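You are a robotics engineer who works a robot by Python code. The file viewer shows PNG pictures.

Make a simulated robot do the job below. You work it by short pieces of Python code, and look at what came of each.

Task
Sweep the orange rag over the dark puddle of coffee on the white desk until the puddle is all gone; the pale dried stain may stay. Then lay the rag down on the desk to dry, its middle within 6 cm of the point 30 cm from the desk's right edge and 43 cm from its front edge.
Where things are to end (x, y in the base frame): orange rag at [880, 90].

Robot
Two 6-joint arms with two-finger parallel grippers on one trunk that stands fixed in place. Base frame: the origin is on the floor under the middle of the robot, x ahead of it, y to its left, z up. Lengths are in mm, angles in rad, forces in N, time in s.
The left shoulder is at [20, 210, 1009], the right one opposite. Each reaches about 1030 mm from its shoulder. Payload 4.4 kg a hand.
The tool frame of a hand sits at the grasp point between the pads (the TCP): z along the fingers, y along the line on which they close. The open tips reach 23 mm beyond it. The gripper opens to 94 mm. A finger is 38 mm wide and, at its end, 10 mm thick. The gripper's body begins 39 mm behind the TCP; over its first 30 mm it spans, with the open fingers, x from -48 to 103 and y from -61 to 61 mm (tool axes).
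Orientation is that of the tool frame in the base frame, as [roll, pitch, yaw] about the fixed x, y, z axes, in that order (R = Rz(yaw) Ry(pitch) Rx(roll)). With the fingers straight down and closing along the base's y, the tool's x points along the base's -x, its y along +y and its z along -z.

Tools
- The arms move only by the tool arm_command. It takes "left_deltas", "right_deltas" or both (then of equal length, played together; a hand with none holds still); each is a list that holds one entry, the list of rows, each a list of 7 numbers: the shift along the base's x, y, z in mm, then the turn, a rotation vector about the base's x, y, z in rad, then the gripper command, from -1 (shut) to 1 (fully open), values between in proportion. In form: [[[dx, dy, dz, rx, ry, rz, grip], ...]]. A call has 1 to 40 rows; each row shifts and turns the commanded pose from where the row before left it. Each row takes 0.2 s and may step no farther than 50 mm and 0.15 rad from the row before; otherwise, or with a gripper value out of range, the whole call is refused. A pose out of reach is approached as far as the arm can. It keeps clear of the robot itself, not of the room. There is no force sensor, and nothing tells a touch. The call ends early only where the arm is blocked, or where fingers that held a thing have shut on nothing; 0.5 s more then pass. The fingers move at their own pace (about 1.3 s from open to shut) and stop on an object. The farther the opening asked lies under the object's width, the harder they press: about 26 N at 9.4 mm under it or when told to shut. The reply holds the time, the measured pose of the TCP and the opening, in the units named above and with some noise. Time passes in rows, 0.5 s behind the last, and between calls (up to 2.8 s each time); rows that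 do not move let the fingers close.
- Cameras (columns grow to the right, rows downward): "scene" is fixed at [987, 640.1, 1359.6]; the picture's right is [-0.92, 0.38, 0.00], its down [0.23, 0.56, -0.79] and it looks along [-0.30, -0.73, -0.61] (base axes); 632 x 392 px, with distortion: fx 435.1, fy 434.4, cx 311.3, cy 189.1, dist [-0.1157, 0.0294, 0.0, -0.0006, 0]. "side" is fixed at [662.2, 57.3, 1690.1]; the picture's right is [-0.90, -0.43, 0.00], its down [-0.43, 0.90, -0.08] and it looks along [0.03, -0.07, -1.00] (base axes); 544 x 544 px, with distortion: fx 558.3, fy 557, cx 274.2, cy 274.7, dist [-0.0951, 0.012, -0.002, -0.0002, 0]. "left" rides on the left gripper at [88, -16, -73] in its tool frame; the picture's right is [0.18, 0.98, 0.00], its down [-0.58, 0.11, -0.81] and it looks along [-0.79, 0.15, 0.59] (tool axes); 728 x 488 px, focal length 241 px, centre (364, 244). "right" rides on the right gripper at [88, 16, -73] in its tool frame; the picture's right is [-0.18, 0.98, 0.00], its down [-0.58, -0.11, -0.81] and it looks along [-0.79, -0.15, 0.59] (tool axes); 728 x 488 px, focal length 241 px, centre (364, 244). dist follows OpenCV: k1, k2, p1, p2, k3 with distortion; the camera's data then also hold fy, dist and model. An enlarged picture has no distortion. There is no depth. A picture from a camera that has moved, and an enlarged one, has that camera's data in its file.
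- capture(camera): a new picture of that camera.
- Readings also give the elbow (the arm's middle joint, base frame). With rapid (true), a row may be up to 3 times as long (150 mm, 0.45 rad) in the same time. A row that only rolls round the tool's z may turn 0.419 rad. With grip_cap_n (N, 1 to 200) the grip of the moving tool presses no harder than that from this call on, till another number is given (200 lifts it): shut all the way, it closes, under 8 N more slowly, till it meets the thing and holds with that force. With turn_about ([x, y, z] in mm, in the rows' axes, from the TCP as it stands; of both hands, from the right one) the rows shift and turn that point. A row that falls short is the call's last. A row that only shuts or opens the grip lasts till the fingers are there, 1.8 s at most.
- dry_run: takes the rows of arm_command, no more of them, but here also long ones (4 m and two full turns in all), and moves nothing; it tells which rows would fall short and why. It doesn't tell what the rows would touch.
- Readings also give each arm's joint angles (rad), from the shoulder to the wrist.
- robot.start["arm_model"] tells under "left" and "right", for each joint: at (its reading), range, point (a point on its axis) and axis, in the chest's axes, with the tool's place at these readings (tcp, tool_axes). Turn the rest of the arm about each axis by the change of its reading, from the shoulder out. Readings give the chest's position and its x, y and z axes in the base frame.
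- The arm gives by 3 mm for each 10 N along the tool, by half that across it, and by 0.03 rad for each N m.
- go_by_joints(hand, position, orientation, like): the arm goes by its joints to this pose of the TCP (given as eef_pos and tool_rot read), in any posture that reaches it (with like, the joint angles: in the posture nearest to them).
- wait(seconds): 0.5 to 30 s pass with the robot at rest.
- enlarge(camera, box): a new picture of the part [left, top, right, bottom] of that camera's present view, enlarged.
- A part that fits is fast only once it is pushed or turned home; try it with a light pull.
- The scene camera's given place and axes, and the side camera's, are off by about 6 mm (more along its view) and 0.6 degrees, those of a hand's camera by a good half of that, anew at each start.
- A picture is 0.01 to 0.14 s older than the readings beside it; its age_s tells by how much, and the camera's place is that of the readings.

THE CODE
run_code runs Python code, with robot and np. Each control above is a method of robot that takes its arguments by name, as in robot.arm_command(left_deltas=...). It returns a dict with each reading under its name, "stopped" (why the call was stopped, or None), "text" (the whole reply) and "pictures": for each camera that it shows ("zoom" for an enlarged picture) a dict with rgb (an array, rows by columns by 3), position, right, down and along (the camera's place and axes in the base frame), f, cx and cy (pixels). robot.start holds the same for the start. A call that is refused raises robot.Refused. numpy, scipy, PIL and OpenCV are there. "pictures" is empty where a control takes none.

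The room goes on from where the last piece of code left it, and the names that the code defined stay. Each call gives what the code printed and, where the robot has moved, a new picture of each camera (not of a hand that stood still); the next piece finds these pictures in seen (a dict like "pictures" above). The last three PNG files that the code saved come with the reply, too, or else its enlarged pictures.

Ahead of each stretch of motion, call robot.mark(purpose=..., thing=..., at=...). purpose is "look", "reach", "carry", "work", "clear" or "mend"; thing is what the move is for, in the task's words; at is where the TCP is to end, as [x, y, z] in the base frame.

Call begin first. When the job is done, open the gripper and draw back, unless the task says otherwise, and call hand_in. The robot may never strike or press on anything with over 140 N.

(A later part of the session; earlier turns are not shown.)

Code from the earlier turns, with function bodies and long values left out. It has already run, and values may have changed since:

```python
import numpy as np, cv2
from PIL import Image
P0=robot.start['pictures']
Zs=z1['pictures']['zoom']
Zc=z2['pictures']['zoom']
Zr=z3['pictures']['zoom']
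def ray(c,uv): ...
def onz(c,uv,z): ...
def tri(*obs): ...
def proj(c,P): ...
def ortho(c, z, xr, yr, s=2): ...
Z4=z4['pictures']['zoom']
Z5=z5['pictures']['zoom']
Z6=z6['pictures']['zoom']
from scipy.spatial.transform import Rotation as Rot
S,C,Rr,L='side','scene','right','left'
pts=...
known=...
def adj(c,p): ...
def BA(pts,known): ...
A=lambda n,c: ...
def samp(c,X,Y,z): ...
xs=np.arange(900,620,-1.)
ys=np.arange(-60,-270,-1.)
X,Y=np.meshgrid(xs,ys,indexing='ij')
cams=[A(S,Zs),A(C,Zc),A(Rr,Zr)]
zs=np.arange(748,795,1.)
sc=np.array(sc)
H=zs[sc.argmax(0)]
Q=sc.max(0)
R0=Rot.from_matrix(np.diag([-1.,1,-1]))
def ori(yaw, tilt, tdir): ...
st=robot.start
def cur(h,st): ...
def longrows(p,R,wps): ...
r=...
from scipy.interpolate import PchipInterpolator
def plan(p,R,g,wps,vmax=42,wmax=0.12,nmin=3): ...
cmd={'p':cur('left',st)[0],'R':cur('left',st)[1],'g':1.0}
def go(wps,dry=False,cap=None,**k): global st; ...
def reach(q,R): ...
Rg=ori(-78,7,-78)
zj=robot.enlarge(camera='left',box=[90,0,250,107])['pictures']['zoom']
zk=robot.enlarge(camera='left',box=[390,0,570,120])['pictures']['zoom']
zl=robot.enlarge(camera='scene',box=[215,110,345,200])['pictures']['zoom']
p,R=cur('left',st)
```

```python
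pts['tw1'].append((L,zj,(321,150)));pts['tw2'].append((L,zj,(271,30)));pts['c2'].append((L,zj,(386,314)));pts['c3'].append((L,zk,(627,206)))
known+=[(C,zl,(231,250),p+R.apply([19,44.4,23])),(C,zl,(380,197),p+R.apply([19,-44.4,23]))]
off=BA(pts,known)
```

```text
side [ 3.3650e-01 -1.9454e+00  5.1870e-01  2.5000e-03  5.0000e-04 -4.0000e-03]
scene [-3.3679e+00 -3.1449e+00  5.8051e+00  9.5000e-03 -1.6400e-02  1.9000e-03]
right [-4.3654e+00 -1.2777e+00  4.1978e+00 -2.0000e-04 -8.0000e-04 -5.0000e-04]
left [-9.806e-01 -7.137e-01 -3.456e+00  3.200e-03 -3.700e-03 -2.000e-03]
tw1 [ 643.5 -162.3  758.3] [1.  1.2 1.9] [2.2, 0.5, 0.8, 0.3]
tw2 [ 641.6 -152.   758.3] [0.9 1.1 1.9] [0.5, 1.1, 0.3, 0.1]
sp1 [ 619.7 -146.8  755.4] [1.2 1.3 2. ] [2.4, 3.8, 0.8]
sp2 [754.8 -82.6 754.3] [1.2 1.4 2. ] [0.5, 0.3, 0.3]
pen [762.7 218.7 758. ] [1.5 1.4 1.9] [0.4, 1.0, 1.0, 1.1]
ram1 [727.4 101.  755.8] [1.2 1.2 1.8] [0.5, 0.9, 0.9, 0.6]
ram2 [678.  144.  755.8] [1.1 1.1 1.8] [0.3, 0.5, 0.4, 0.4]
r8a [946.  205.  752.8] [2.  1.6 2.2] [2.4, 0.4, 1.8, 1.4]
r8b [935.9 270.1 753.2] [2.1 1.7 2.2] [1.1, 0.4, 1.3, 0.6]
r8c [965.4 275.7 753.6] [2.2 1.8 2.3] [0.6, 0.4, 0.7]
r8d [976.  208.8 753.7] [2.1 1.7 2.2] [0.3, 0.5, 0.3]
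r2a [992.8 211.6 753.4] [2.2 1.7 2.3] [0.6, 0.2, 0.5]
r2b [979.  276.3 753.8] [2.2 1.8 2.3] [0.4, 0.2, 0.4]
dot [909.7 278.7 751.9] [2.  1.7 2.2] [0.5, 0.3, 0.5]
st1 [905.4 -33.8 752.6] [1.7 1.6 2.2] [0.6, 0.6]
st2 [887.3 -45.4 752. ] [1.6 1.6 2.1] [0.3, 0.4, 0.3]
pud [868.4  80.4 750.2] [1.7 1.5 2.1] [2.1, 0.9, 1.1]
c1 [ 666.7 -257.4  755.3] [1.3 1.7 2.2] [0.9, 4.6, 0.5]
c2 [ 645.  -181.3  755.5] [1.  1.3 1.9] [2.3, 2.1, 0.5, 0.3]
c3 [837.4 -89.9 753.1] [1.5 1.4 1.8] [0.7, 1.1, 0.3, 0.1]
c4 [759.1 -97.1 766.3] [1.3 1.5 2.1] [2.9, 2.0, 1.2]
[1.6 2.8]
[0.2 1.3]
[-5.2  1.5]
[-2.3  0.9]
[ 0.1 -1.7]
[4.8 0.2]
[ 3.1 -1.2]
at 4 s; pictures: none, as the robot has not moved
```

```python
go([([765,-173,779.5],Rg,.7)],vmax=25)
st=robot.arm_command(left_deltas=[[[0,0,0,0,0,0,-1]]]);cmd['g']=-1
print(st['text'])
_=robot.enlarge(camera='scene',box=[205,125,345,220])
```

```text
5 rows: every row is in reach
stopped None t 5.0 pos [ 765.1 -173.3  781.2] err [ 0.1 -0.3  1.7] [0.006 0.002 0.009] w 78.8 [-0.496, 1.497, 0.0, 0.689, -0.253, 1.061, -0.73]
clock: 10.2
left_eef_pos: [765.6, -173.7, 781.7]
left_tool_rot: [3.139, 0.119, 1.781]
left_gripper_width: 3.1
left_joint angles: [-0.494, 1.497, 0.0, 0.689, -0.251, 1.058, -0.737]
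left_elbow: [433.6, -4.0, 1077.7]
right_eef_pos: [559.8, -223.1, 982.6]
right_tool_rot: [-3.141, -0.001, 3.141]
right_gripper_width: 93.9
right_joint angles: [-0.188, 0.482, 0.0, 2.007, -0.497, 0.784, 0.565]
right_elbow: [267.8, -300.2, 1399.4]
left joints allow a turn about the tool's z of: [2.269, -3.665]
chest position: [0.0, 0.4, 1009.2]
chest axes: [[1.0, 0.0, 0.0001], [0.0, 1.0, 0.0], [-0.0001, 0.0, 1.0]]
at 10 s; pictures: scene, left, side, 040_zoom.png
```

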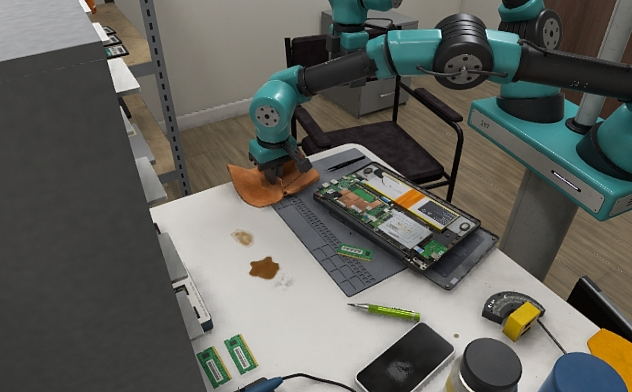

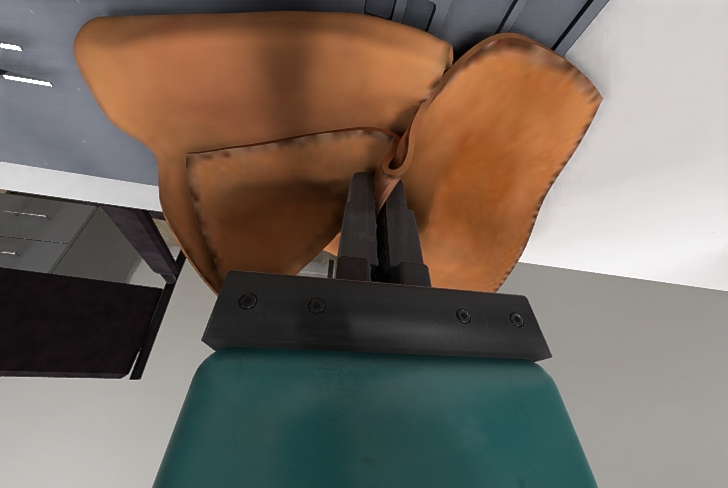

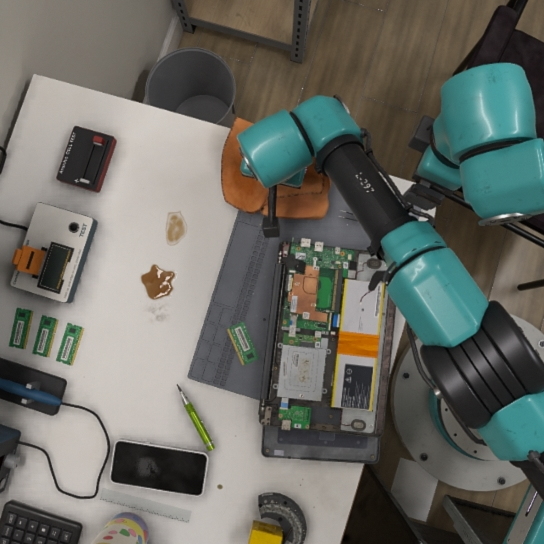

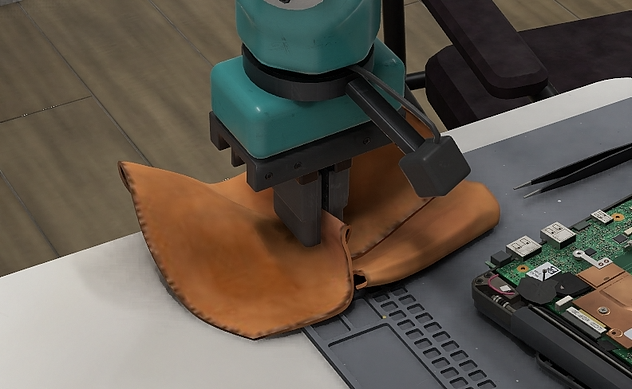

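```python
robot.mark(purpose='carry',thing='orange rag',at=[868,10,780])
go([([772,-170,830],ori(-78,8,-72),-1),([815,-140,885],ori(-78,15,-40),-1)],vmax=28)
_=robot.enlarge(camera='scene',box=[175,115,355,240])
_=robot.enlarge(camera='right',box=[300,100,560,300])
```

```text
7 rows: every row is in reach
stopped None t 11.9 pos [ 816.1 -140.3  887. ] err [ 1.1 -0.3  2. ] [ 0.006 -0.002  0.005] w 3.0 [-0.478, 1.363, 0.0, 0.703, -0.304, 1.0, -0.759]
at 12 s; pictures: scene, left, side, 044_zoom.png, 045_zoom.png
```

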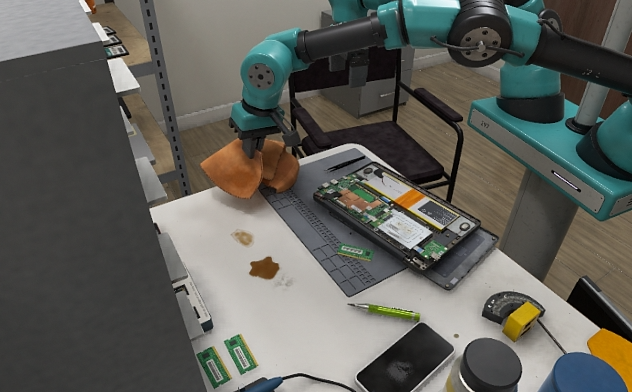

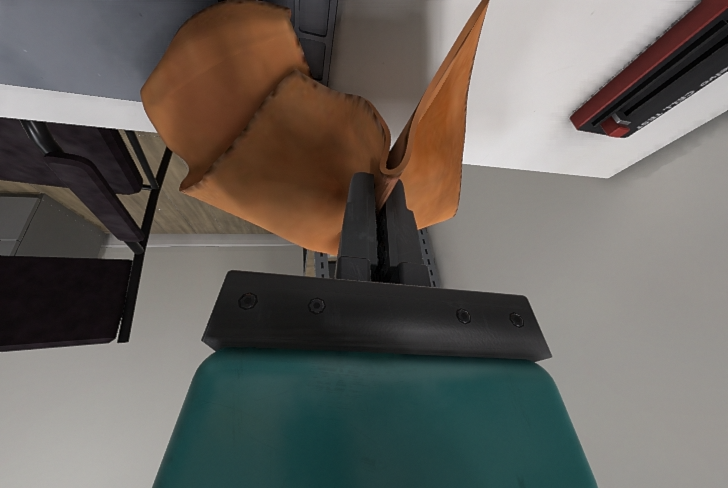

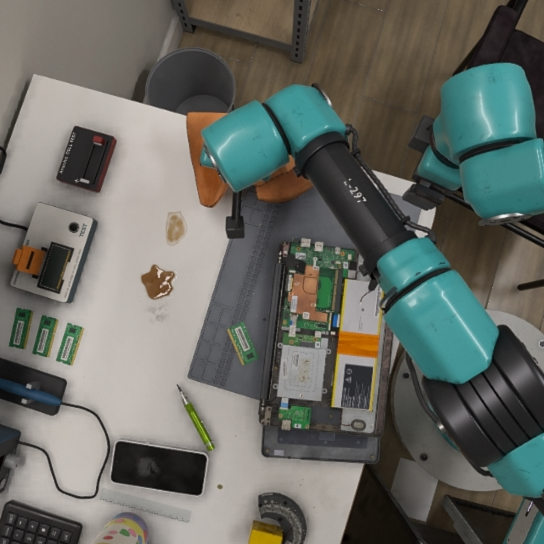

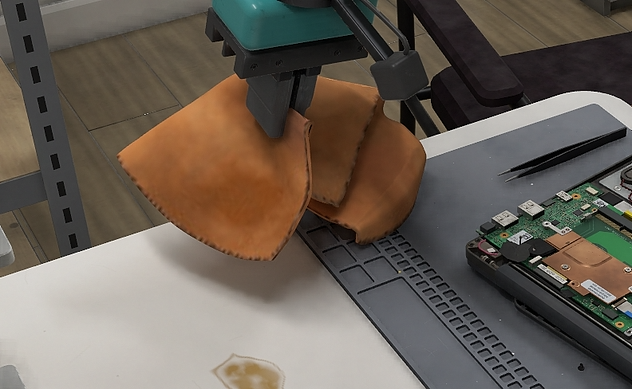

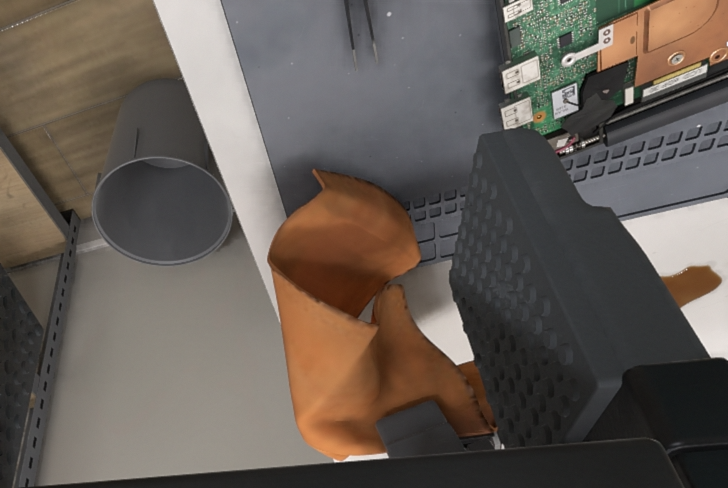

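```python
zr=_['pictures']['zoom']
zm=robot.enlarge(camera='scene',box=[175,115,355,240])['pictures']['zoom']
zn=robot.enlarge(camera='side',box=[170,90,330,250])['pictures']['zoom']
L2=seen['left']
print('far wing tip',tri((A(C,zm),(272,259)),(A(S,seen['side']),(207,207)),(A(L,L2),(490,-8))))
print('far fold corner',tri((A(C,zm),(118,156)),(A(S,seen['side']),(187,113)),(A(L,L2),(455,216))))
print('near fold corner',tri((A(C,zm),(381,97)),(A(Rr,zr),(375,325)),(A(L,L2),(182,190))))
print('near top corner',tri((A(C,zm),(338,206)),(A(Rr,zr),(398,285)),(A(L,L2),(293,70))))
print('near bottom corner',tri((A(C,zm),(358,243)),(A(Rr,zr),(421,258))))
print('near bottom corner',tri((A(C,zm),(358,243)),(A(L,L2),(292,10))))
print('near bottom bulge',tri((A(C,zm),(426,155)),(A(L,L2),(141,93))))
```

```text
far wing tip (array([845.5, -64.3, 808.3]), [4.1, 7.1, 3.4])
far fold corner (array([ 927.1, -180.6,  839.6]), [1.4, 1.2, 0.4])
near fold corner (array([ 734.1, -164.9,  853.9]), [3.5, 0.5, 3.7])
near top corner (array([ 781.6, -136. ,  785.3]), [0.8, 0.6, 1.1])
near bottom corner (array([ 777.2, -116. ,  765.4]), [2.8, 2.8])
near bottom corner (array([ 776.1, -117.5,  762.4]), [1.6, 1.6])
near bottom bulge (array([ 695.3, -186.4,  775.5]), [0.7, 0.7])
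at 12 s; pictures: 047_zoom.png, 048_zoom.png
```

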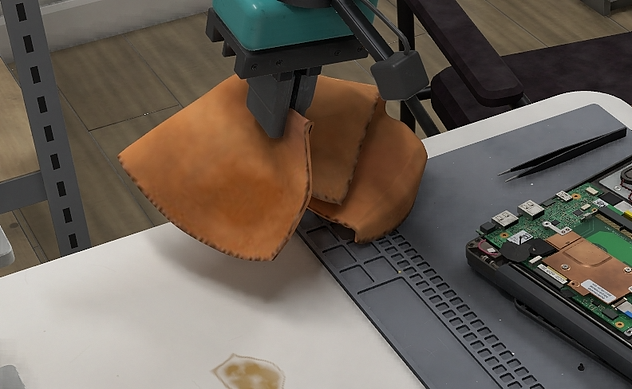

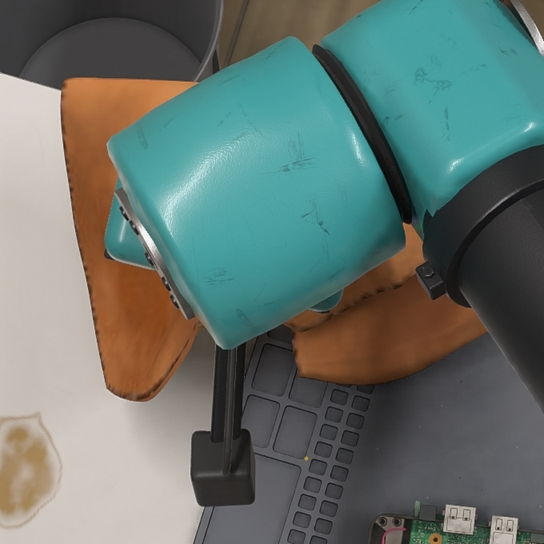

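```python
Rw=ori(9,15,9)
go([([832,-65,893],ori(-35,17,-15),-1),([845,12,868],ori(5,16,5),-1),([860,14,820],Rw,-1),([868,10,780],Rw,-1)],vmax=28)
_=robot.enlarge(camera='scene',box=[170,180,350,305])
_=robot.enlarge(camera='right',box=[420,120,660,290])
```

```text
18 rows: every row is in reach
stopped None t 16.2 pos [868.3  10.4 781. ] err [0.3 0.4 1. ] [ 0.004  0.003 -0.002] w 3.0 [-0.286, 1.44, 0.0, 0.735, -0.579, 0.901, 0.744]
at 16 s; pictures: scene, left, side, 051_zoom.png, 052_zoom.png
```

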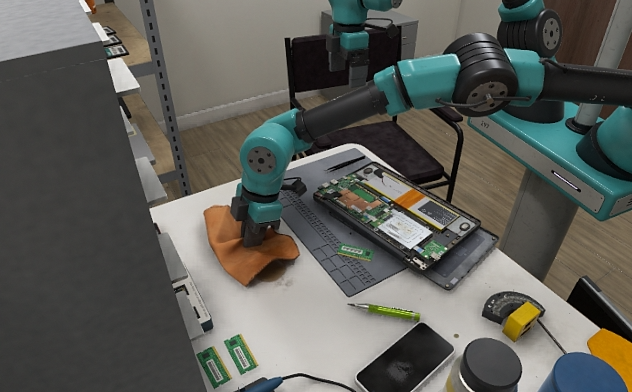

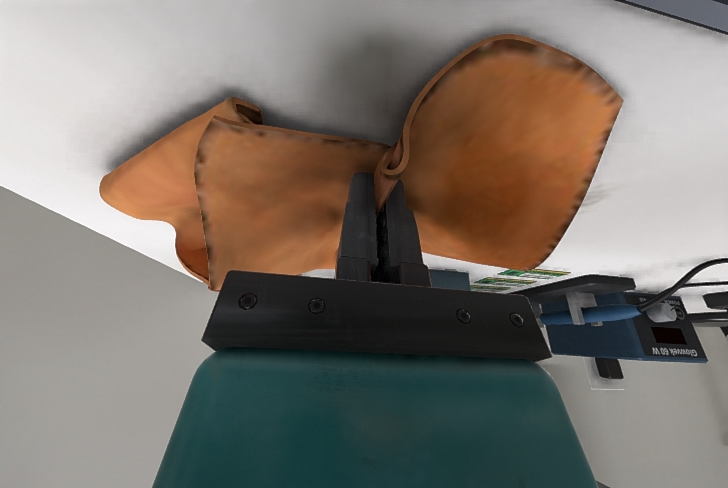

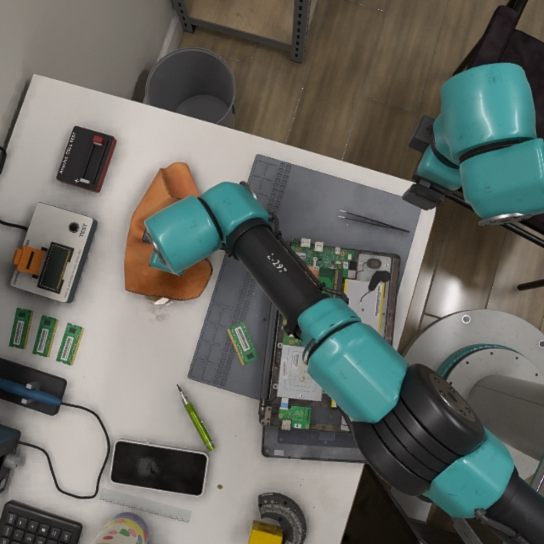

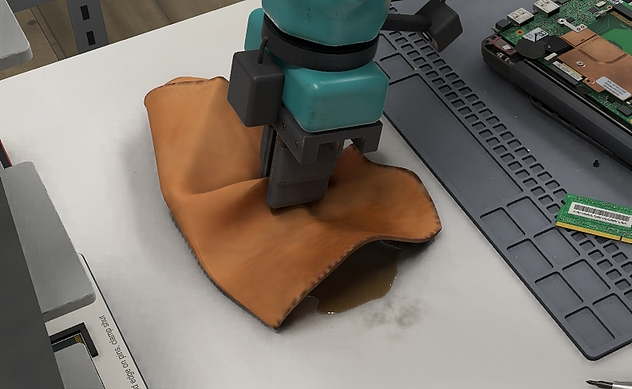

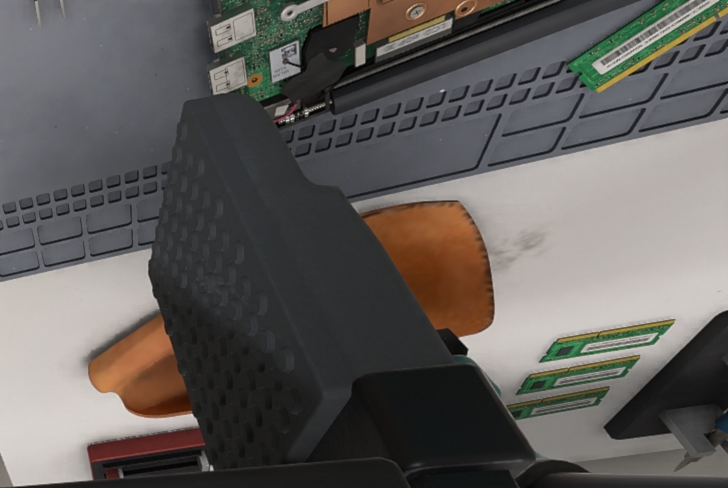

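```python
Image.fromarray(ortho(A(S,seen['side']),755,(680,1080),(-200,320),1.6)).save('o1.png')
robot.mark(purpose='work',thing='dark puddle of coffee',at=[878,-25,779])
go([([862,45,779],Rw,-1),([856,105,779],Rw,-1),([864,118,779],Rw,-1),([876,100,779],Rw,-1),([882,45,779],Rw,-1),([878,-25,779],Rw,-1)],vmax=16)
_=robot.enlarge(camera='scene',box=[190,200,330,305])
_=robot.enlarge(camera='side',box=[100,215,230,345])
```

```text
19 rows: every row is in reach
stopped None t 20.8 pos [876.1 -24.5 780.9] err [-1.9  0.5  1.9] [ 0.004  0.002 -0.005] w 3.0 [-0.325, 1.618, 0.0, 0.351, -0.51, 1.094, 0.651]
at 21 s; pictures: scene, left, side, o1.png
```

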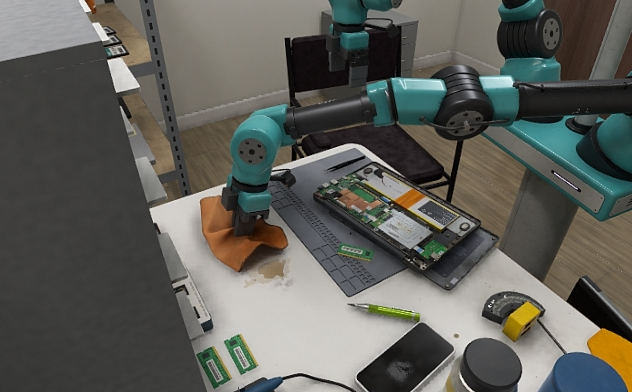

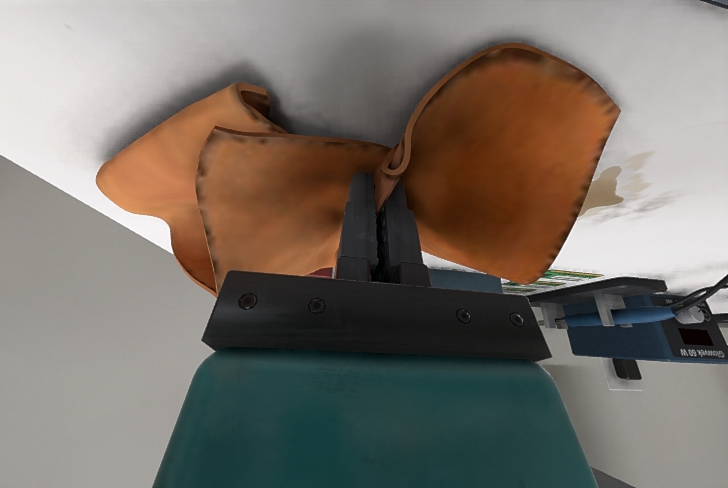

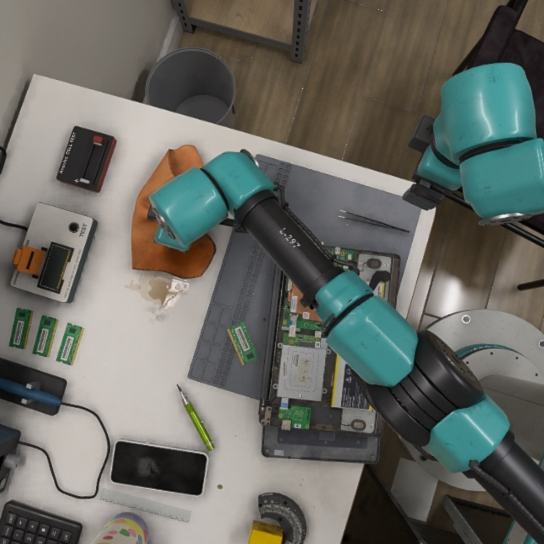

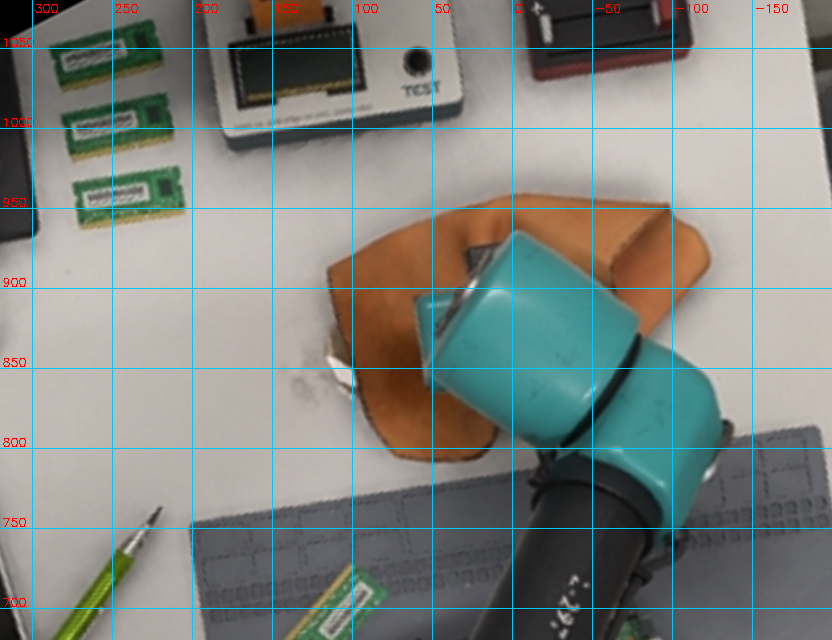

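```python
def look(xr=(770,970),yr=(-30,200)):
    a=robot.enlarge(camera='scene',box=[200,220,330,310])['pictures']['zoom']
    b=robot.enlarge(camera='side',box=[95,220,225,350])['pictures']['zoom']
    Image.fromarray(np.hstack([ortho(A(C,a),751,xr,yr,3),ortho(A(S,b),751,xr,yr,3)])).save('o1.png')
    Image.fromarray(a['rgb']).save('o2.png');Image.fromarray(b['rgb']).save('o3.png')
    return a,b
a1,b1=look()
```

```text
at 21 s; pictures: o1.png, o2.png, o3.png
```

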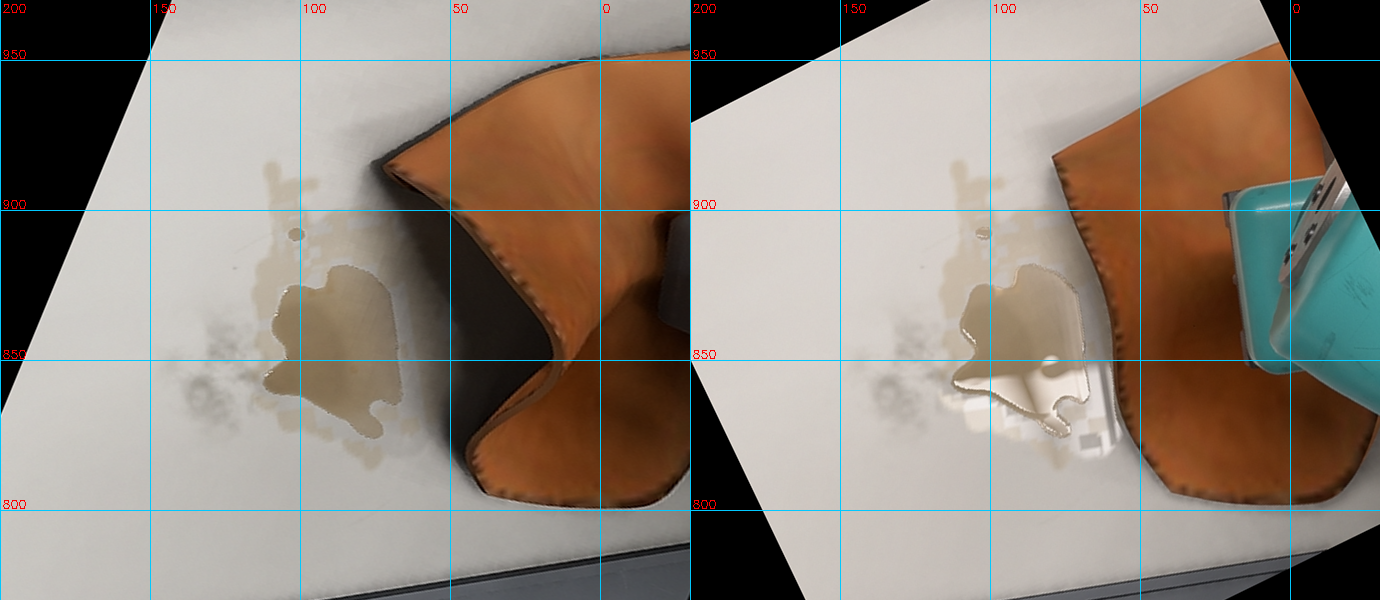

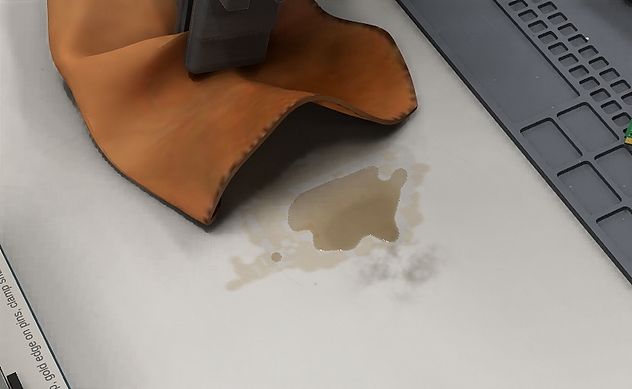

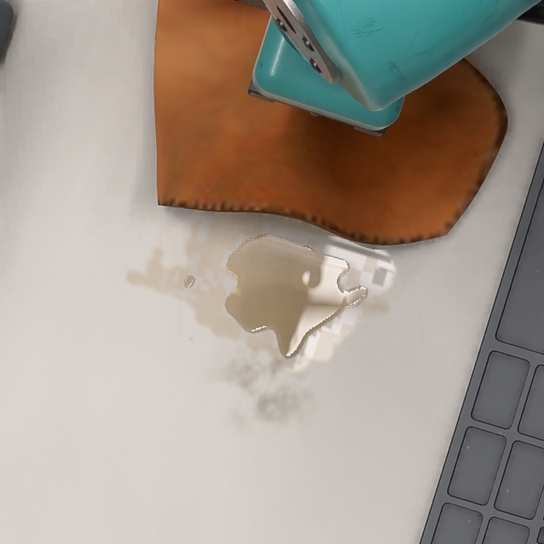

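```python
Rw2=ori(14,16,9)
robot.mark(purpose='work',thing='dark puddle of coffee',at=[868,-35,779])
W=lambda x,y,R=Rw,z=779:([x,y,z],R,-1)
go([W(845,25),W(828,70),W(830,112),W(842,122),W(848,95),W(850,62),W(858,54),W(864,75),W(866,112,Rw2),W(878,122,Rw2),W(890,105,Rw2),W(888,60),W(868,-35)],vmax=15)
a2,b2=look()
```

```text
34 rows: every row is in reach
stopped None t 28.2 pos [869.6 -34.4 779.9] err [1.6 0.6 0.9] [ 0.     0.001 -0.   ] w 3.0 [-0.337, 1.545, 0.0, 0.529, -0.538, 1.007, 0.726]
at 28 s; pictures: scene, left, side, o1.png, o2.png, o3.png
```

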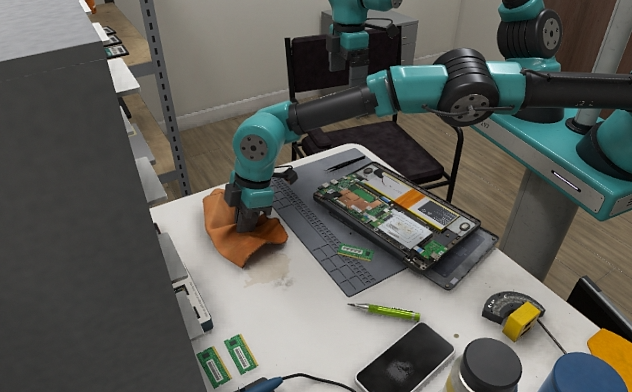

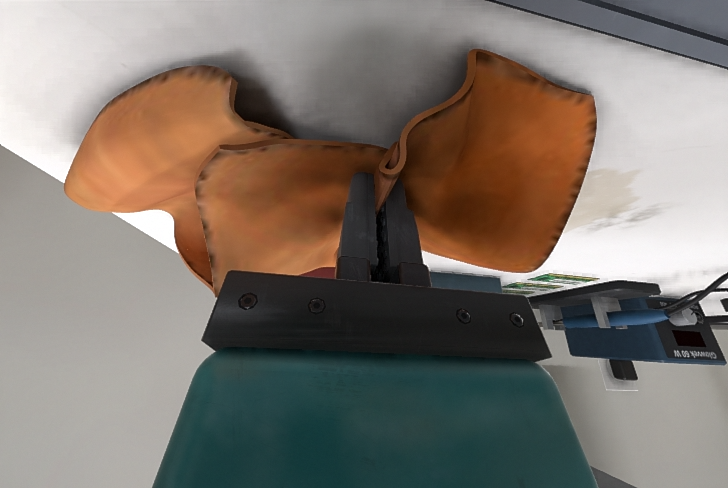

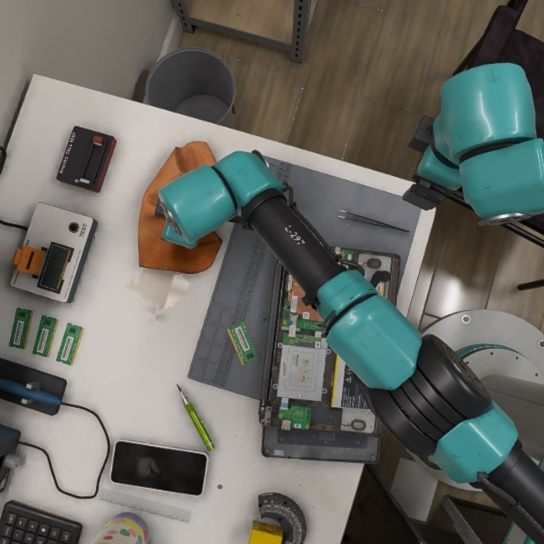

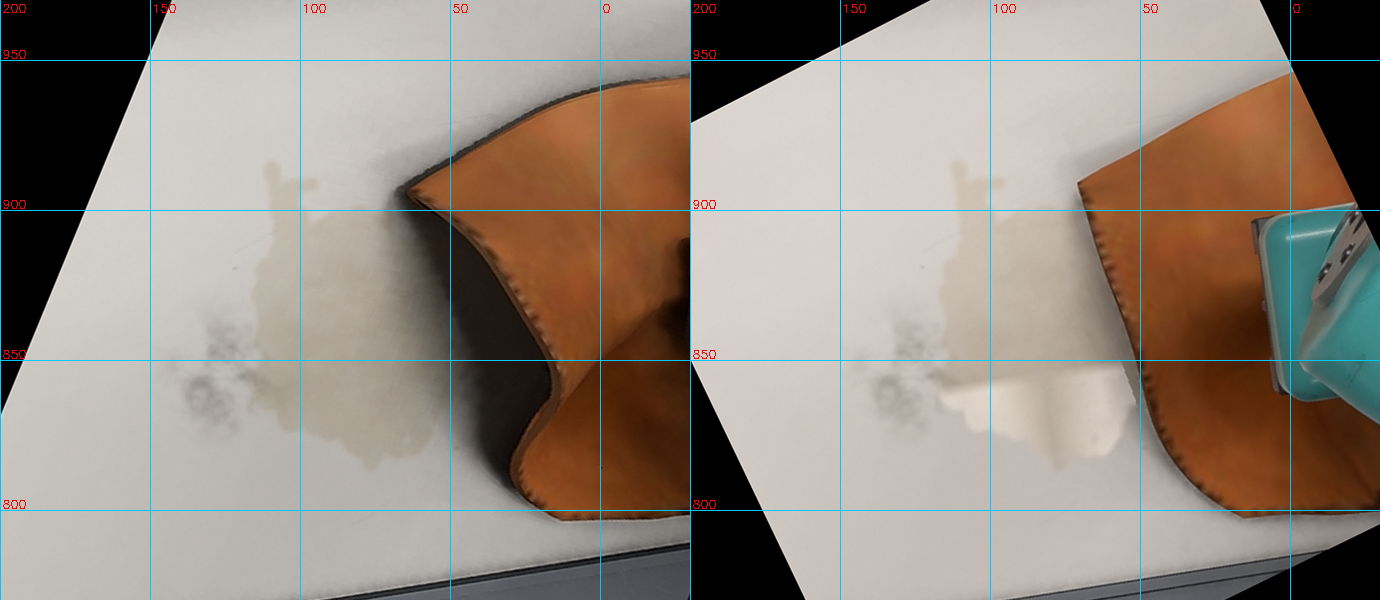

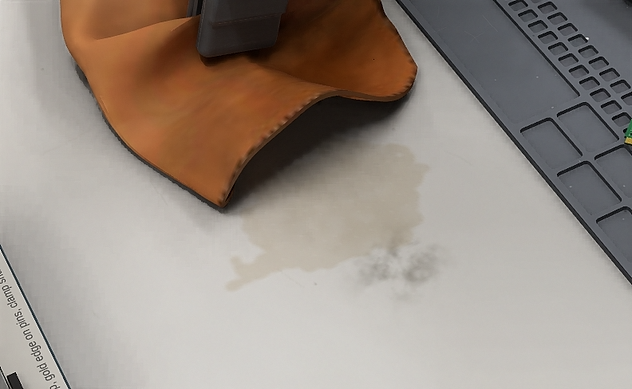

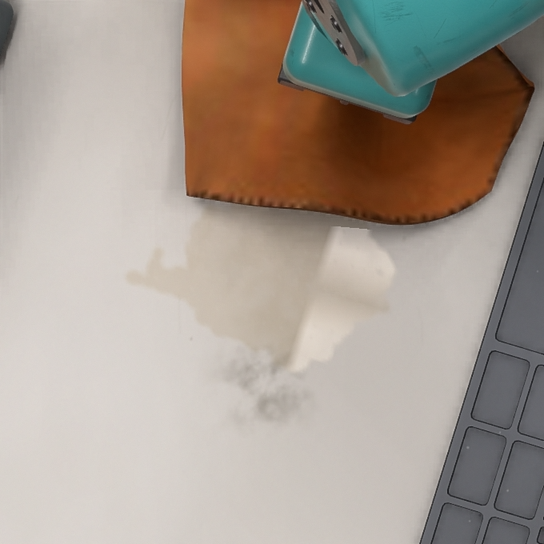

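```python
xs=np.arange(940,790,-.5);ys=np.arange(150,20,-.5);X,Y=np.meshgrid(xs,ys,indexing='ij')
def tint(n,c):
    im=cv2.GaussianBlur(samp(A(n,c),X,Y,751),(0,0),2)
    t=np.log(im[...,0]+1)-np.log(im[...,2]+1)
    return t-np.median(t[40:140,10:40])
def show(lst):
    T=[tint(n,c) for n,c in lst]
    for q in [(912,109),(900,105),(880,110),(870,112),(890,80),(870,90),(855,90),(855,70),(835,85),(820,76),(825,64)]:
        i=int((940-q[0])*2);j=int((150-q[1])*2);print(q,[round(float(t[i-2:i+3,j-2:j+3].mean()),3) for t in T])
    Image.fromarray(cv2.applyColorMap(np.clip(np.hstack(T)/.2*255+20,0,255).astype(np.uint8),cv2.COLORMAP_TURBO)[...,::-1]).save('t.png')
show([(C,a1),(C,a2),(S,b1),(S,b2)])
```

```text
(912, 109) [0.101, 0.071, 0.096, 0.067]
(900, 105) [0.088, 0.08, 0.098, 0.079]
(880, 110) [0.114, 0.075, 0.12, 0.082]
(870, 112) [0.116, 0.076, 0.117, 0.082]
(890, 80) [0.127, 0.085, 0.135, 0.09]
(870, 90) [0.332, 0.097, 0.279, 0.098]
(855, 90) [0.399, 0.106, 0.352, 0.11]
(855, 70) [0.229, 0.115, 0.141, 0.123]
(835, 85) [0.353, 0.104, 0.205, 0.092]
(820, 76) [0.086, 0.09, 0.08, 0.083]
(825, 64) [0.056, 0.091, 0.029, 0.054]
at 28 s; pictures: t.png
```

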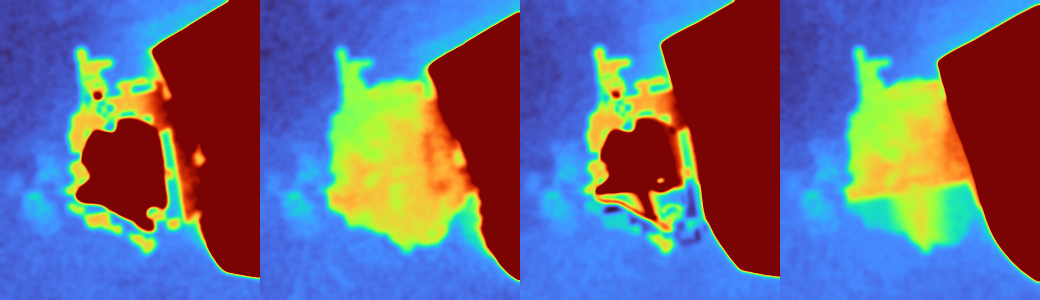

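```python
robot.mark(purpose='work',thing='dark puddle of coffee',at=[862,-45,778])
W=lambda x,y,R=Rw,z=778:([x,y,z],R,-1)
go([W(838,25),W(822,68),W(828,112),W(841,124),W(846,95),W(846,56),W(855,46),W(863,70),W(864,112,Rw2),W(878,124,Rw2),W(892,105,Rw2),W(886,55),W(862,-45)],vmax=14.5)
a3,b3=look()
show([(C,a2),(C,a3),(S,b2),(S,b3)])
```

```text
38 rows: every row is in reach
stopped None t 36.1 pos [863.6 -43.2 780.1] err [1.6 1.8 2.1] [0.004 0.002 0.004] w 3.0 [-0.347, 1.524, 0.0, 0.59, -0.555, 0.981, 0.766]
(912, 109) [0.071, 0.036, 0.067, 0.035]
(900, 105) [0.08, 0.043, 0.079, 0.044]
(880, 110) [0.075, 0.042, 0.082, 0.045]
(870, 112) [0.076, 0.043, 0.082, 0.046]
(890, 80) [0.085, 0.047, 0.09, 0.051]
(870, 90) [0.097, 0.058, 0.098, 0.061]
(855, 90) [0.106, 0.066, 0.11, 0.07]
(855, 70) [0.115, 0.075, 0.123, 0.083]
(835, 85) [0.104, 0.065, 0.092, 0.062]
(820, 76) [0.09, 0.056, 0.083, 0.056]
(825, 64) [0.091, 0.061, 0.054, 0.052]
at 36 s; pictures: scene, left, side, o2.png, o3.png, t.png
```

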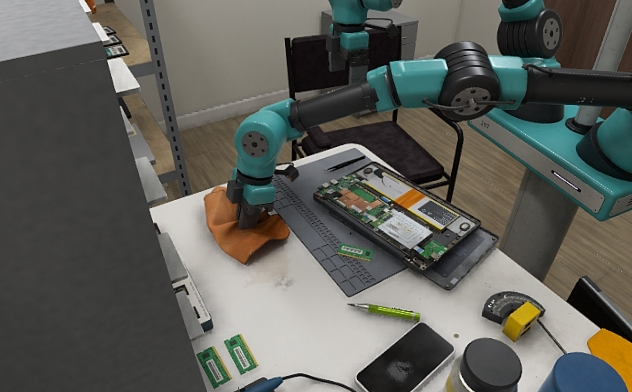

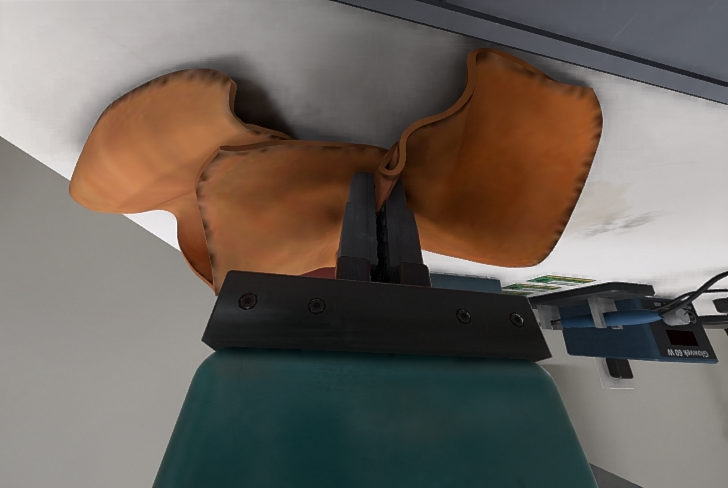

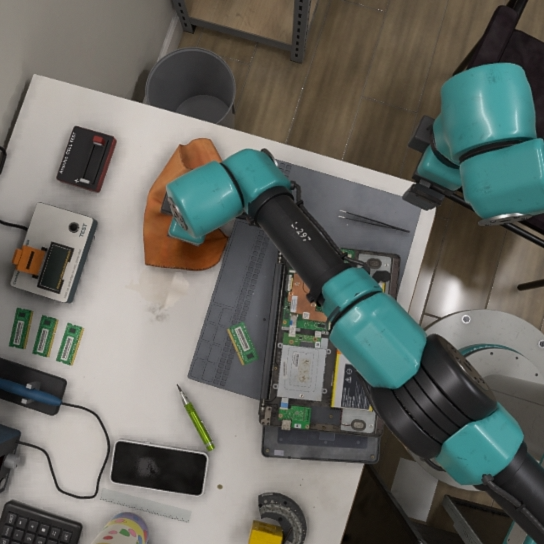

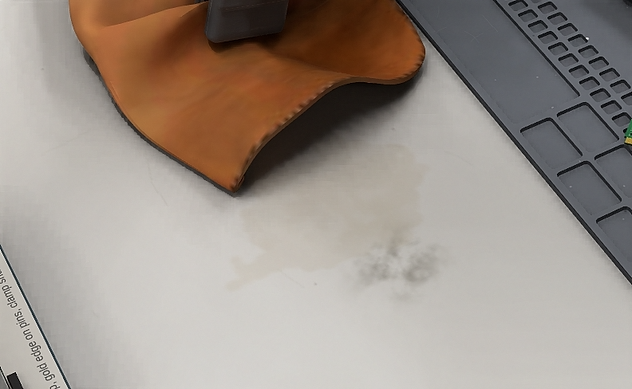

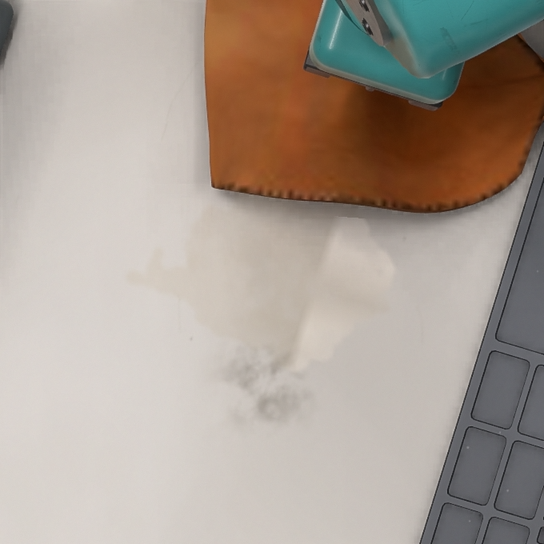

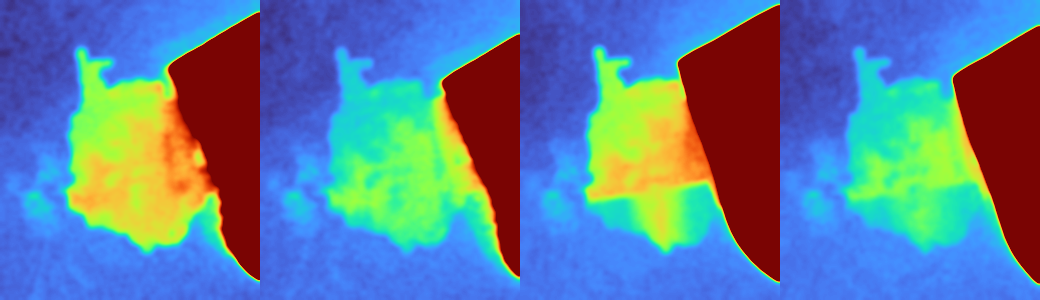

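```python
st=robot.wait(seconds=12)
a4,b4=look()
show([(C,a3),(C,a4),(S,b3),(S,b4)])
```

```text
(912, 109) [0.036, 0.009, 0.035, 0.01]
(900, 105) [0.043, 0.014, 0.044, 0.012]
(880, 110) [0.042, 0.014, 0.045, 0.01]
(870, 112) [0.043, 0.012, 0.046, 0.017]
(890, 80) [0.047, 0.021, 0.051, 0.024]
(870, 90) [0.058, 0.026, 0.061, 0.029]
(855, 90) [0.066, 0.03, 0.07, 0.031]
(855, 70) [0.075, 0.035, 0.083, 0.042]
(835, 85) [0.065, 0.027, 0.062, 0.033]
(820, 76) [0.056, 0.022, 0.056, 0.025]
(825, 64) [0.061, 0.028, 0.052, 0.031]
at 48 s; pictures: scene, side, o2.png, o3.png, t.png
```

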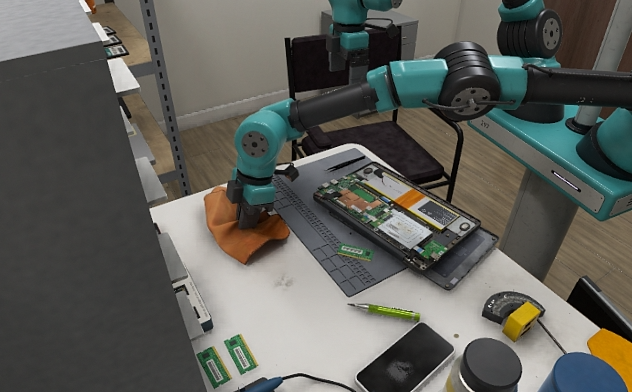

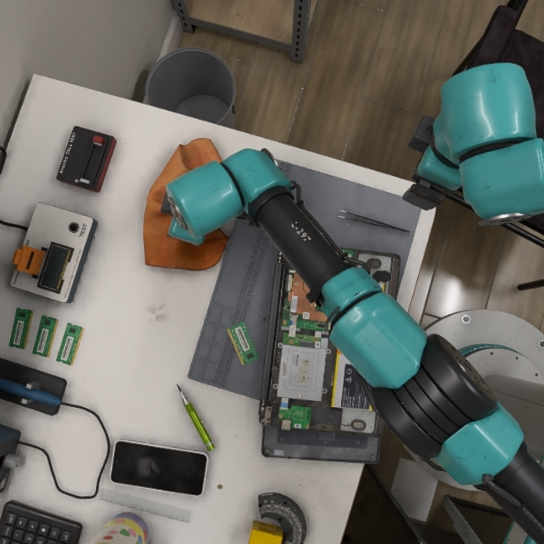

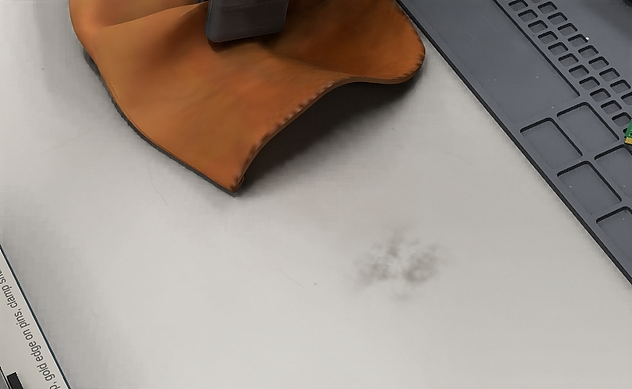

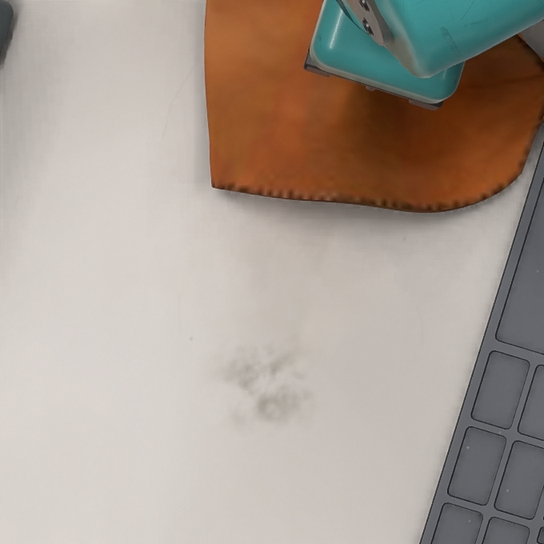

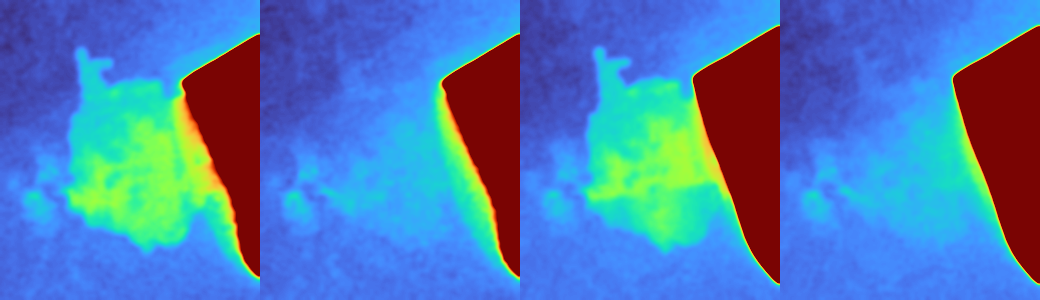

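```python
def ragmask(c,z=765):
    xs=np.arange(1000,700,-1.);ys=np.arange(300,-250,-1.);X,Y=np.meshgrid(xs,ys,indexing='ij')
    h=cv2.cvtColor(samp(A(S,c),X,Y,z).astype(np.uint8),cv2.COLOR_RGB2HSV)
    m=((h[...,0]>5)&(h[...,0]<17)&(h[...,1]>130)&(h[...,2]>60)).astype(np.uint8)
    m=cv2.morphologyEx(m,cv2.MORPH_OPEN,np.ones((5,5)))
    hull=np.zeros_like(m);cv2.fillConvexPoly(hull,cv2.convexHull(cv2.findNonZero(m)),1)
    b=hull>0
    print('hull middle',X[b].mean().round(1),Y[b].mean().round(1),'mask middle',X[m>0].mean().round(1),Y[m>0].mean().round(1),'x',X[b].min(),X[b].max(),'y',Y[b].min(),Y[b].max())
ragmask(seen['side'])
robot.mark(purpose='carry',thing='orange rag',at=[867,100,781])
go([W(863,-20,z=790),W(866,70,z=790),W(867,100,z=781)],vmax=22)
c=robot.capture(camera='side')['pictures']['side'];ragmask(c)
Image.fromarray(ortho(A(S,c),755,(680,1080),(-200,320),1.6)).save('o1.png')
Image.fromarray(robot.enlarge(camera='scene',box=[160,190,360,340])['pictures']['zoom']['rgb']).save('o2.png')
```

```text
hull middle 876.1 -50.6 mask middle 884.5 -35.9 x 790.0 947.0 y -175.0 60.0
9 rows: every row is in reach
stopped None t 50.4 pos [868.4 101.4 780.7] err [ 1.4  1.4 -0.3] [0.002 0.002 0.003] w 3.0 [-0.183, 1.328, 0.0, 0.908, -0.609, 0.803, 0.709]
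hull middle 879.7 85.5 mask middle 894.3 78.0 x 794.0 952.0 y -41.0 204.0
at 50 s; pictures: scene, left, side, o1.png, o2.png
```

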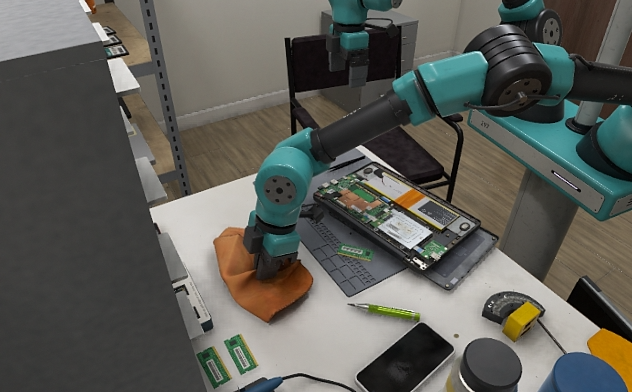

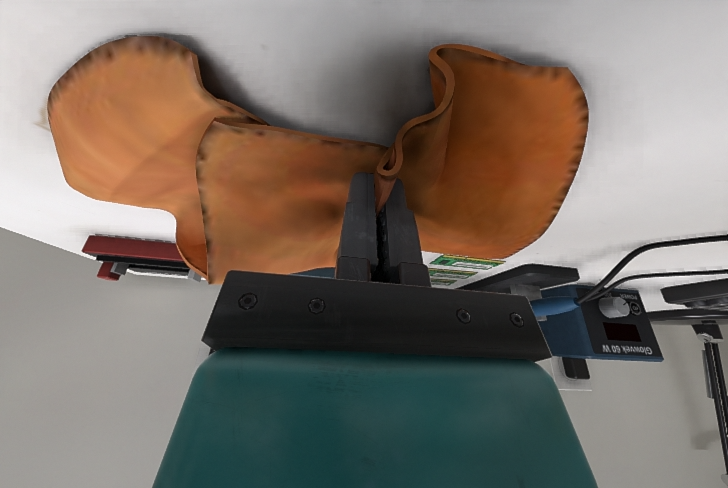

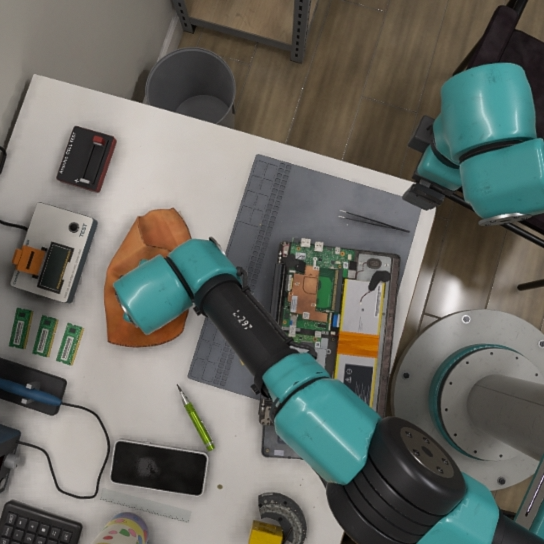

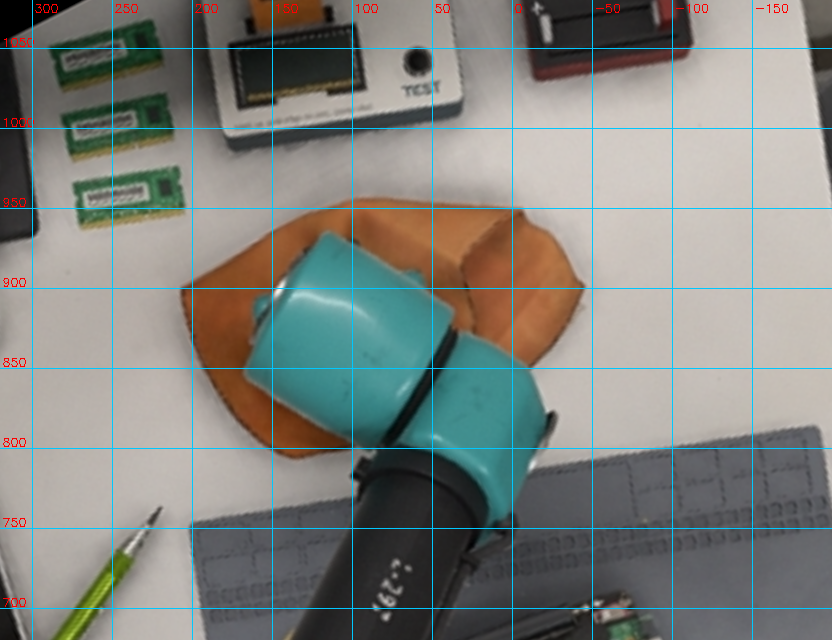

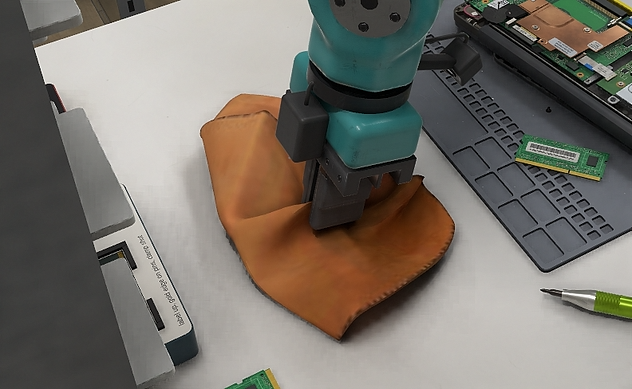

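```python
robot.mark(purpose='clear',thing='orange rag',at=[720,220,1000])
st=robot.arm_command(left_deltas=[[[0,0,0,0,0,0,.55]]]);cmd['g']=.55
print(st['left_gripper_width'],st['stopped'])
go([([856,100,850],Rw,.7),([815,130,930],ori(7,11,9),1),([720,220,1000],ori(3,4,9),1)],vmax=38)
c=robot.capture(camera='side')['pictures']['side'];ragmask(c,760)
Image.fromarray(ortho(A(S,c),755,(680,1080),(-200,320),1.6)).save('o1.png')
Image.fromarray(robot.enlarge(camera='scene',box=[160,190,360,340])['pictures']['zoom']['rgb']).save('o2.png')
Image.fromarray(np.clip(np.abs(c['rgb'].astype(int)-P0['side']['rgb'])*3,0,255).astype(np.uint8)).save('o3.png')
```

```text
72.4 None
11 rows: every row is in reach
stopped None t 54.1 pos [ 720.5  219.9 1001.5] err [ 0.5 -0.1  1.5] [0.004 0.002 0.003] w 92.3 [-0.166, 0.737, 0.0, 1.456, -0.45, 0.99, 0.466]
hull middle 878.4 92.3 mask middle 882.2 93.3 x 794.0 951.0 y -40.0 213.0
at 54 s; pictures: scene, left, side, o1.png, o2.png, o3.png
```

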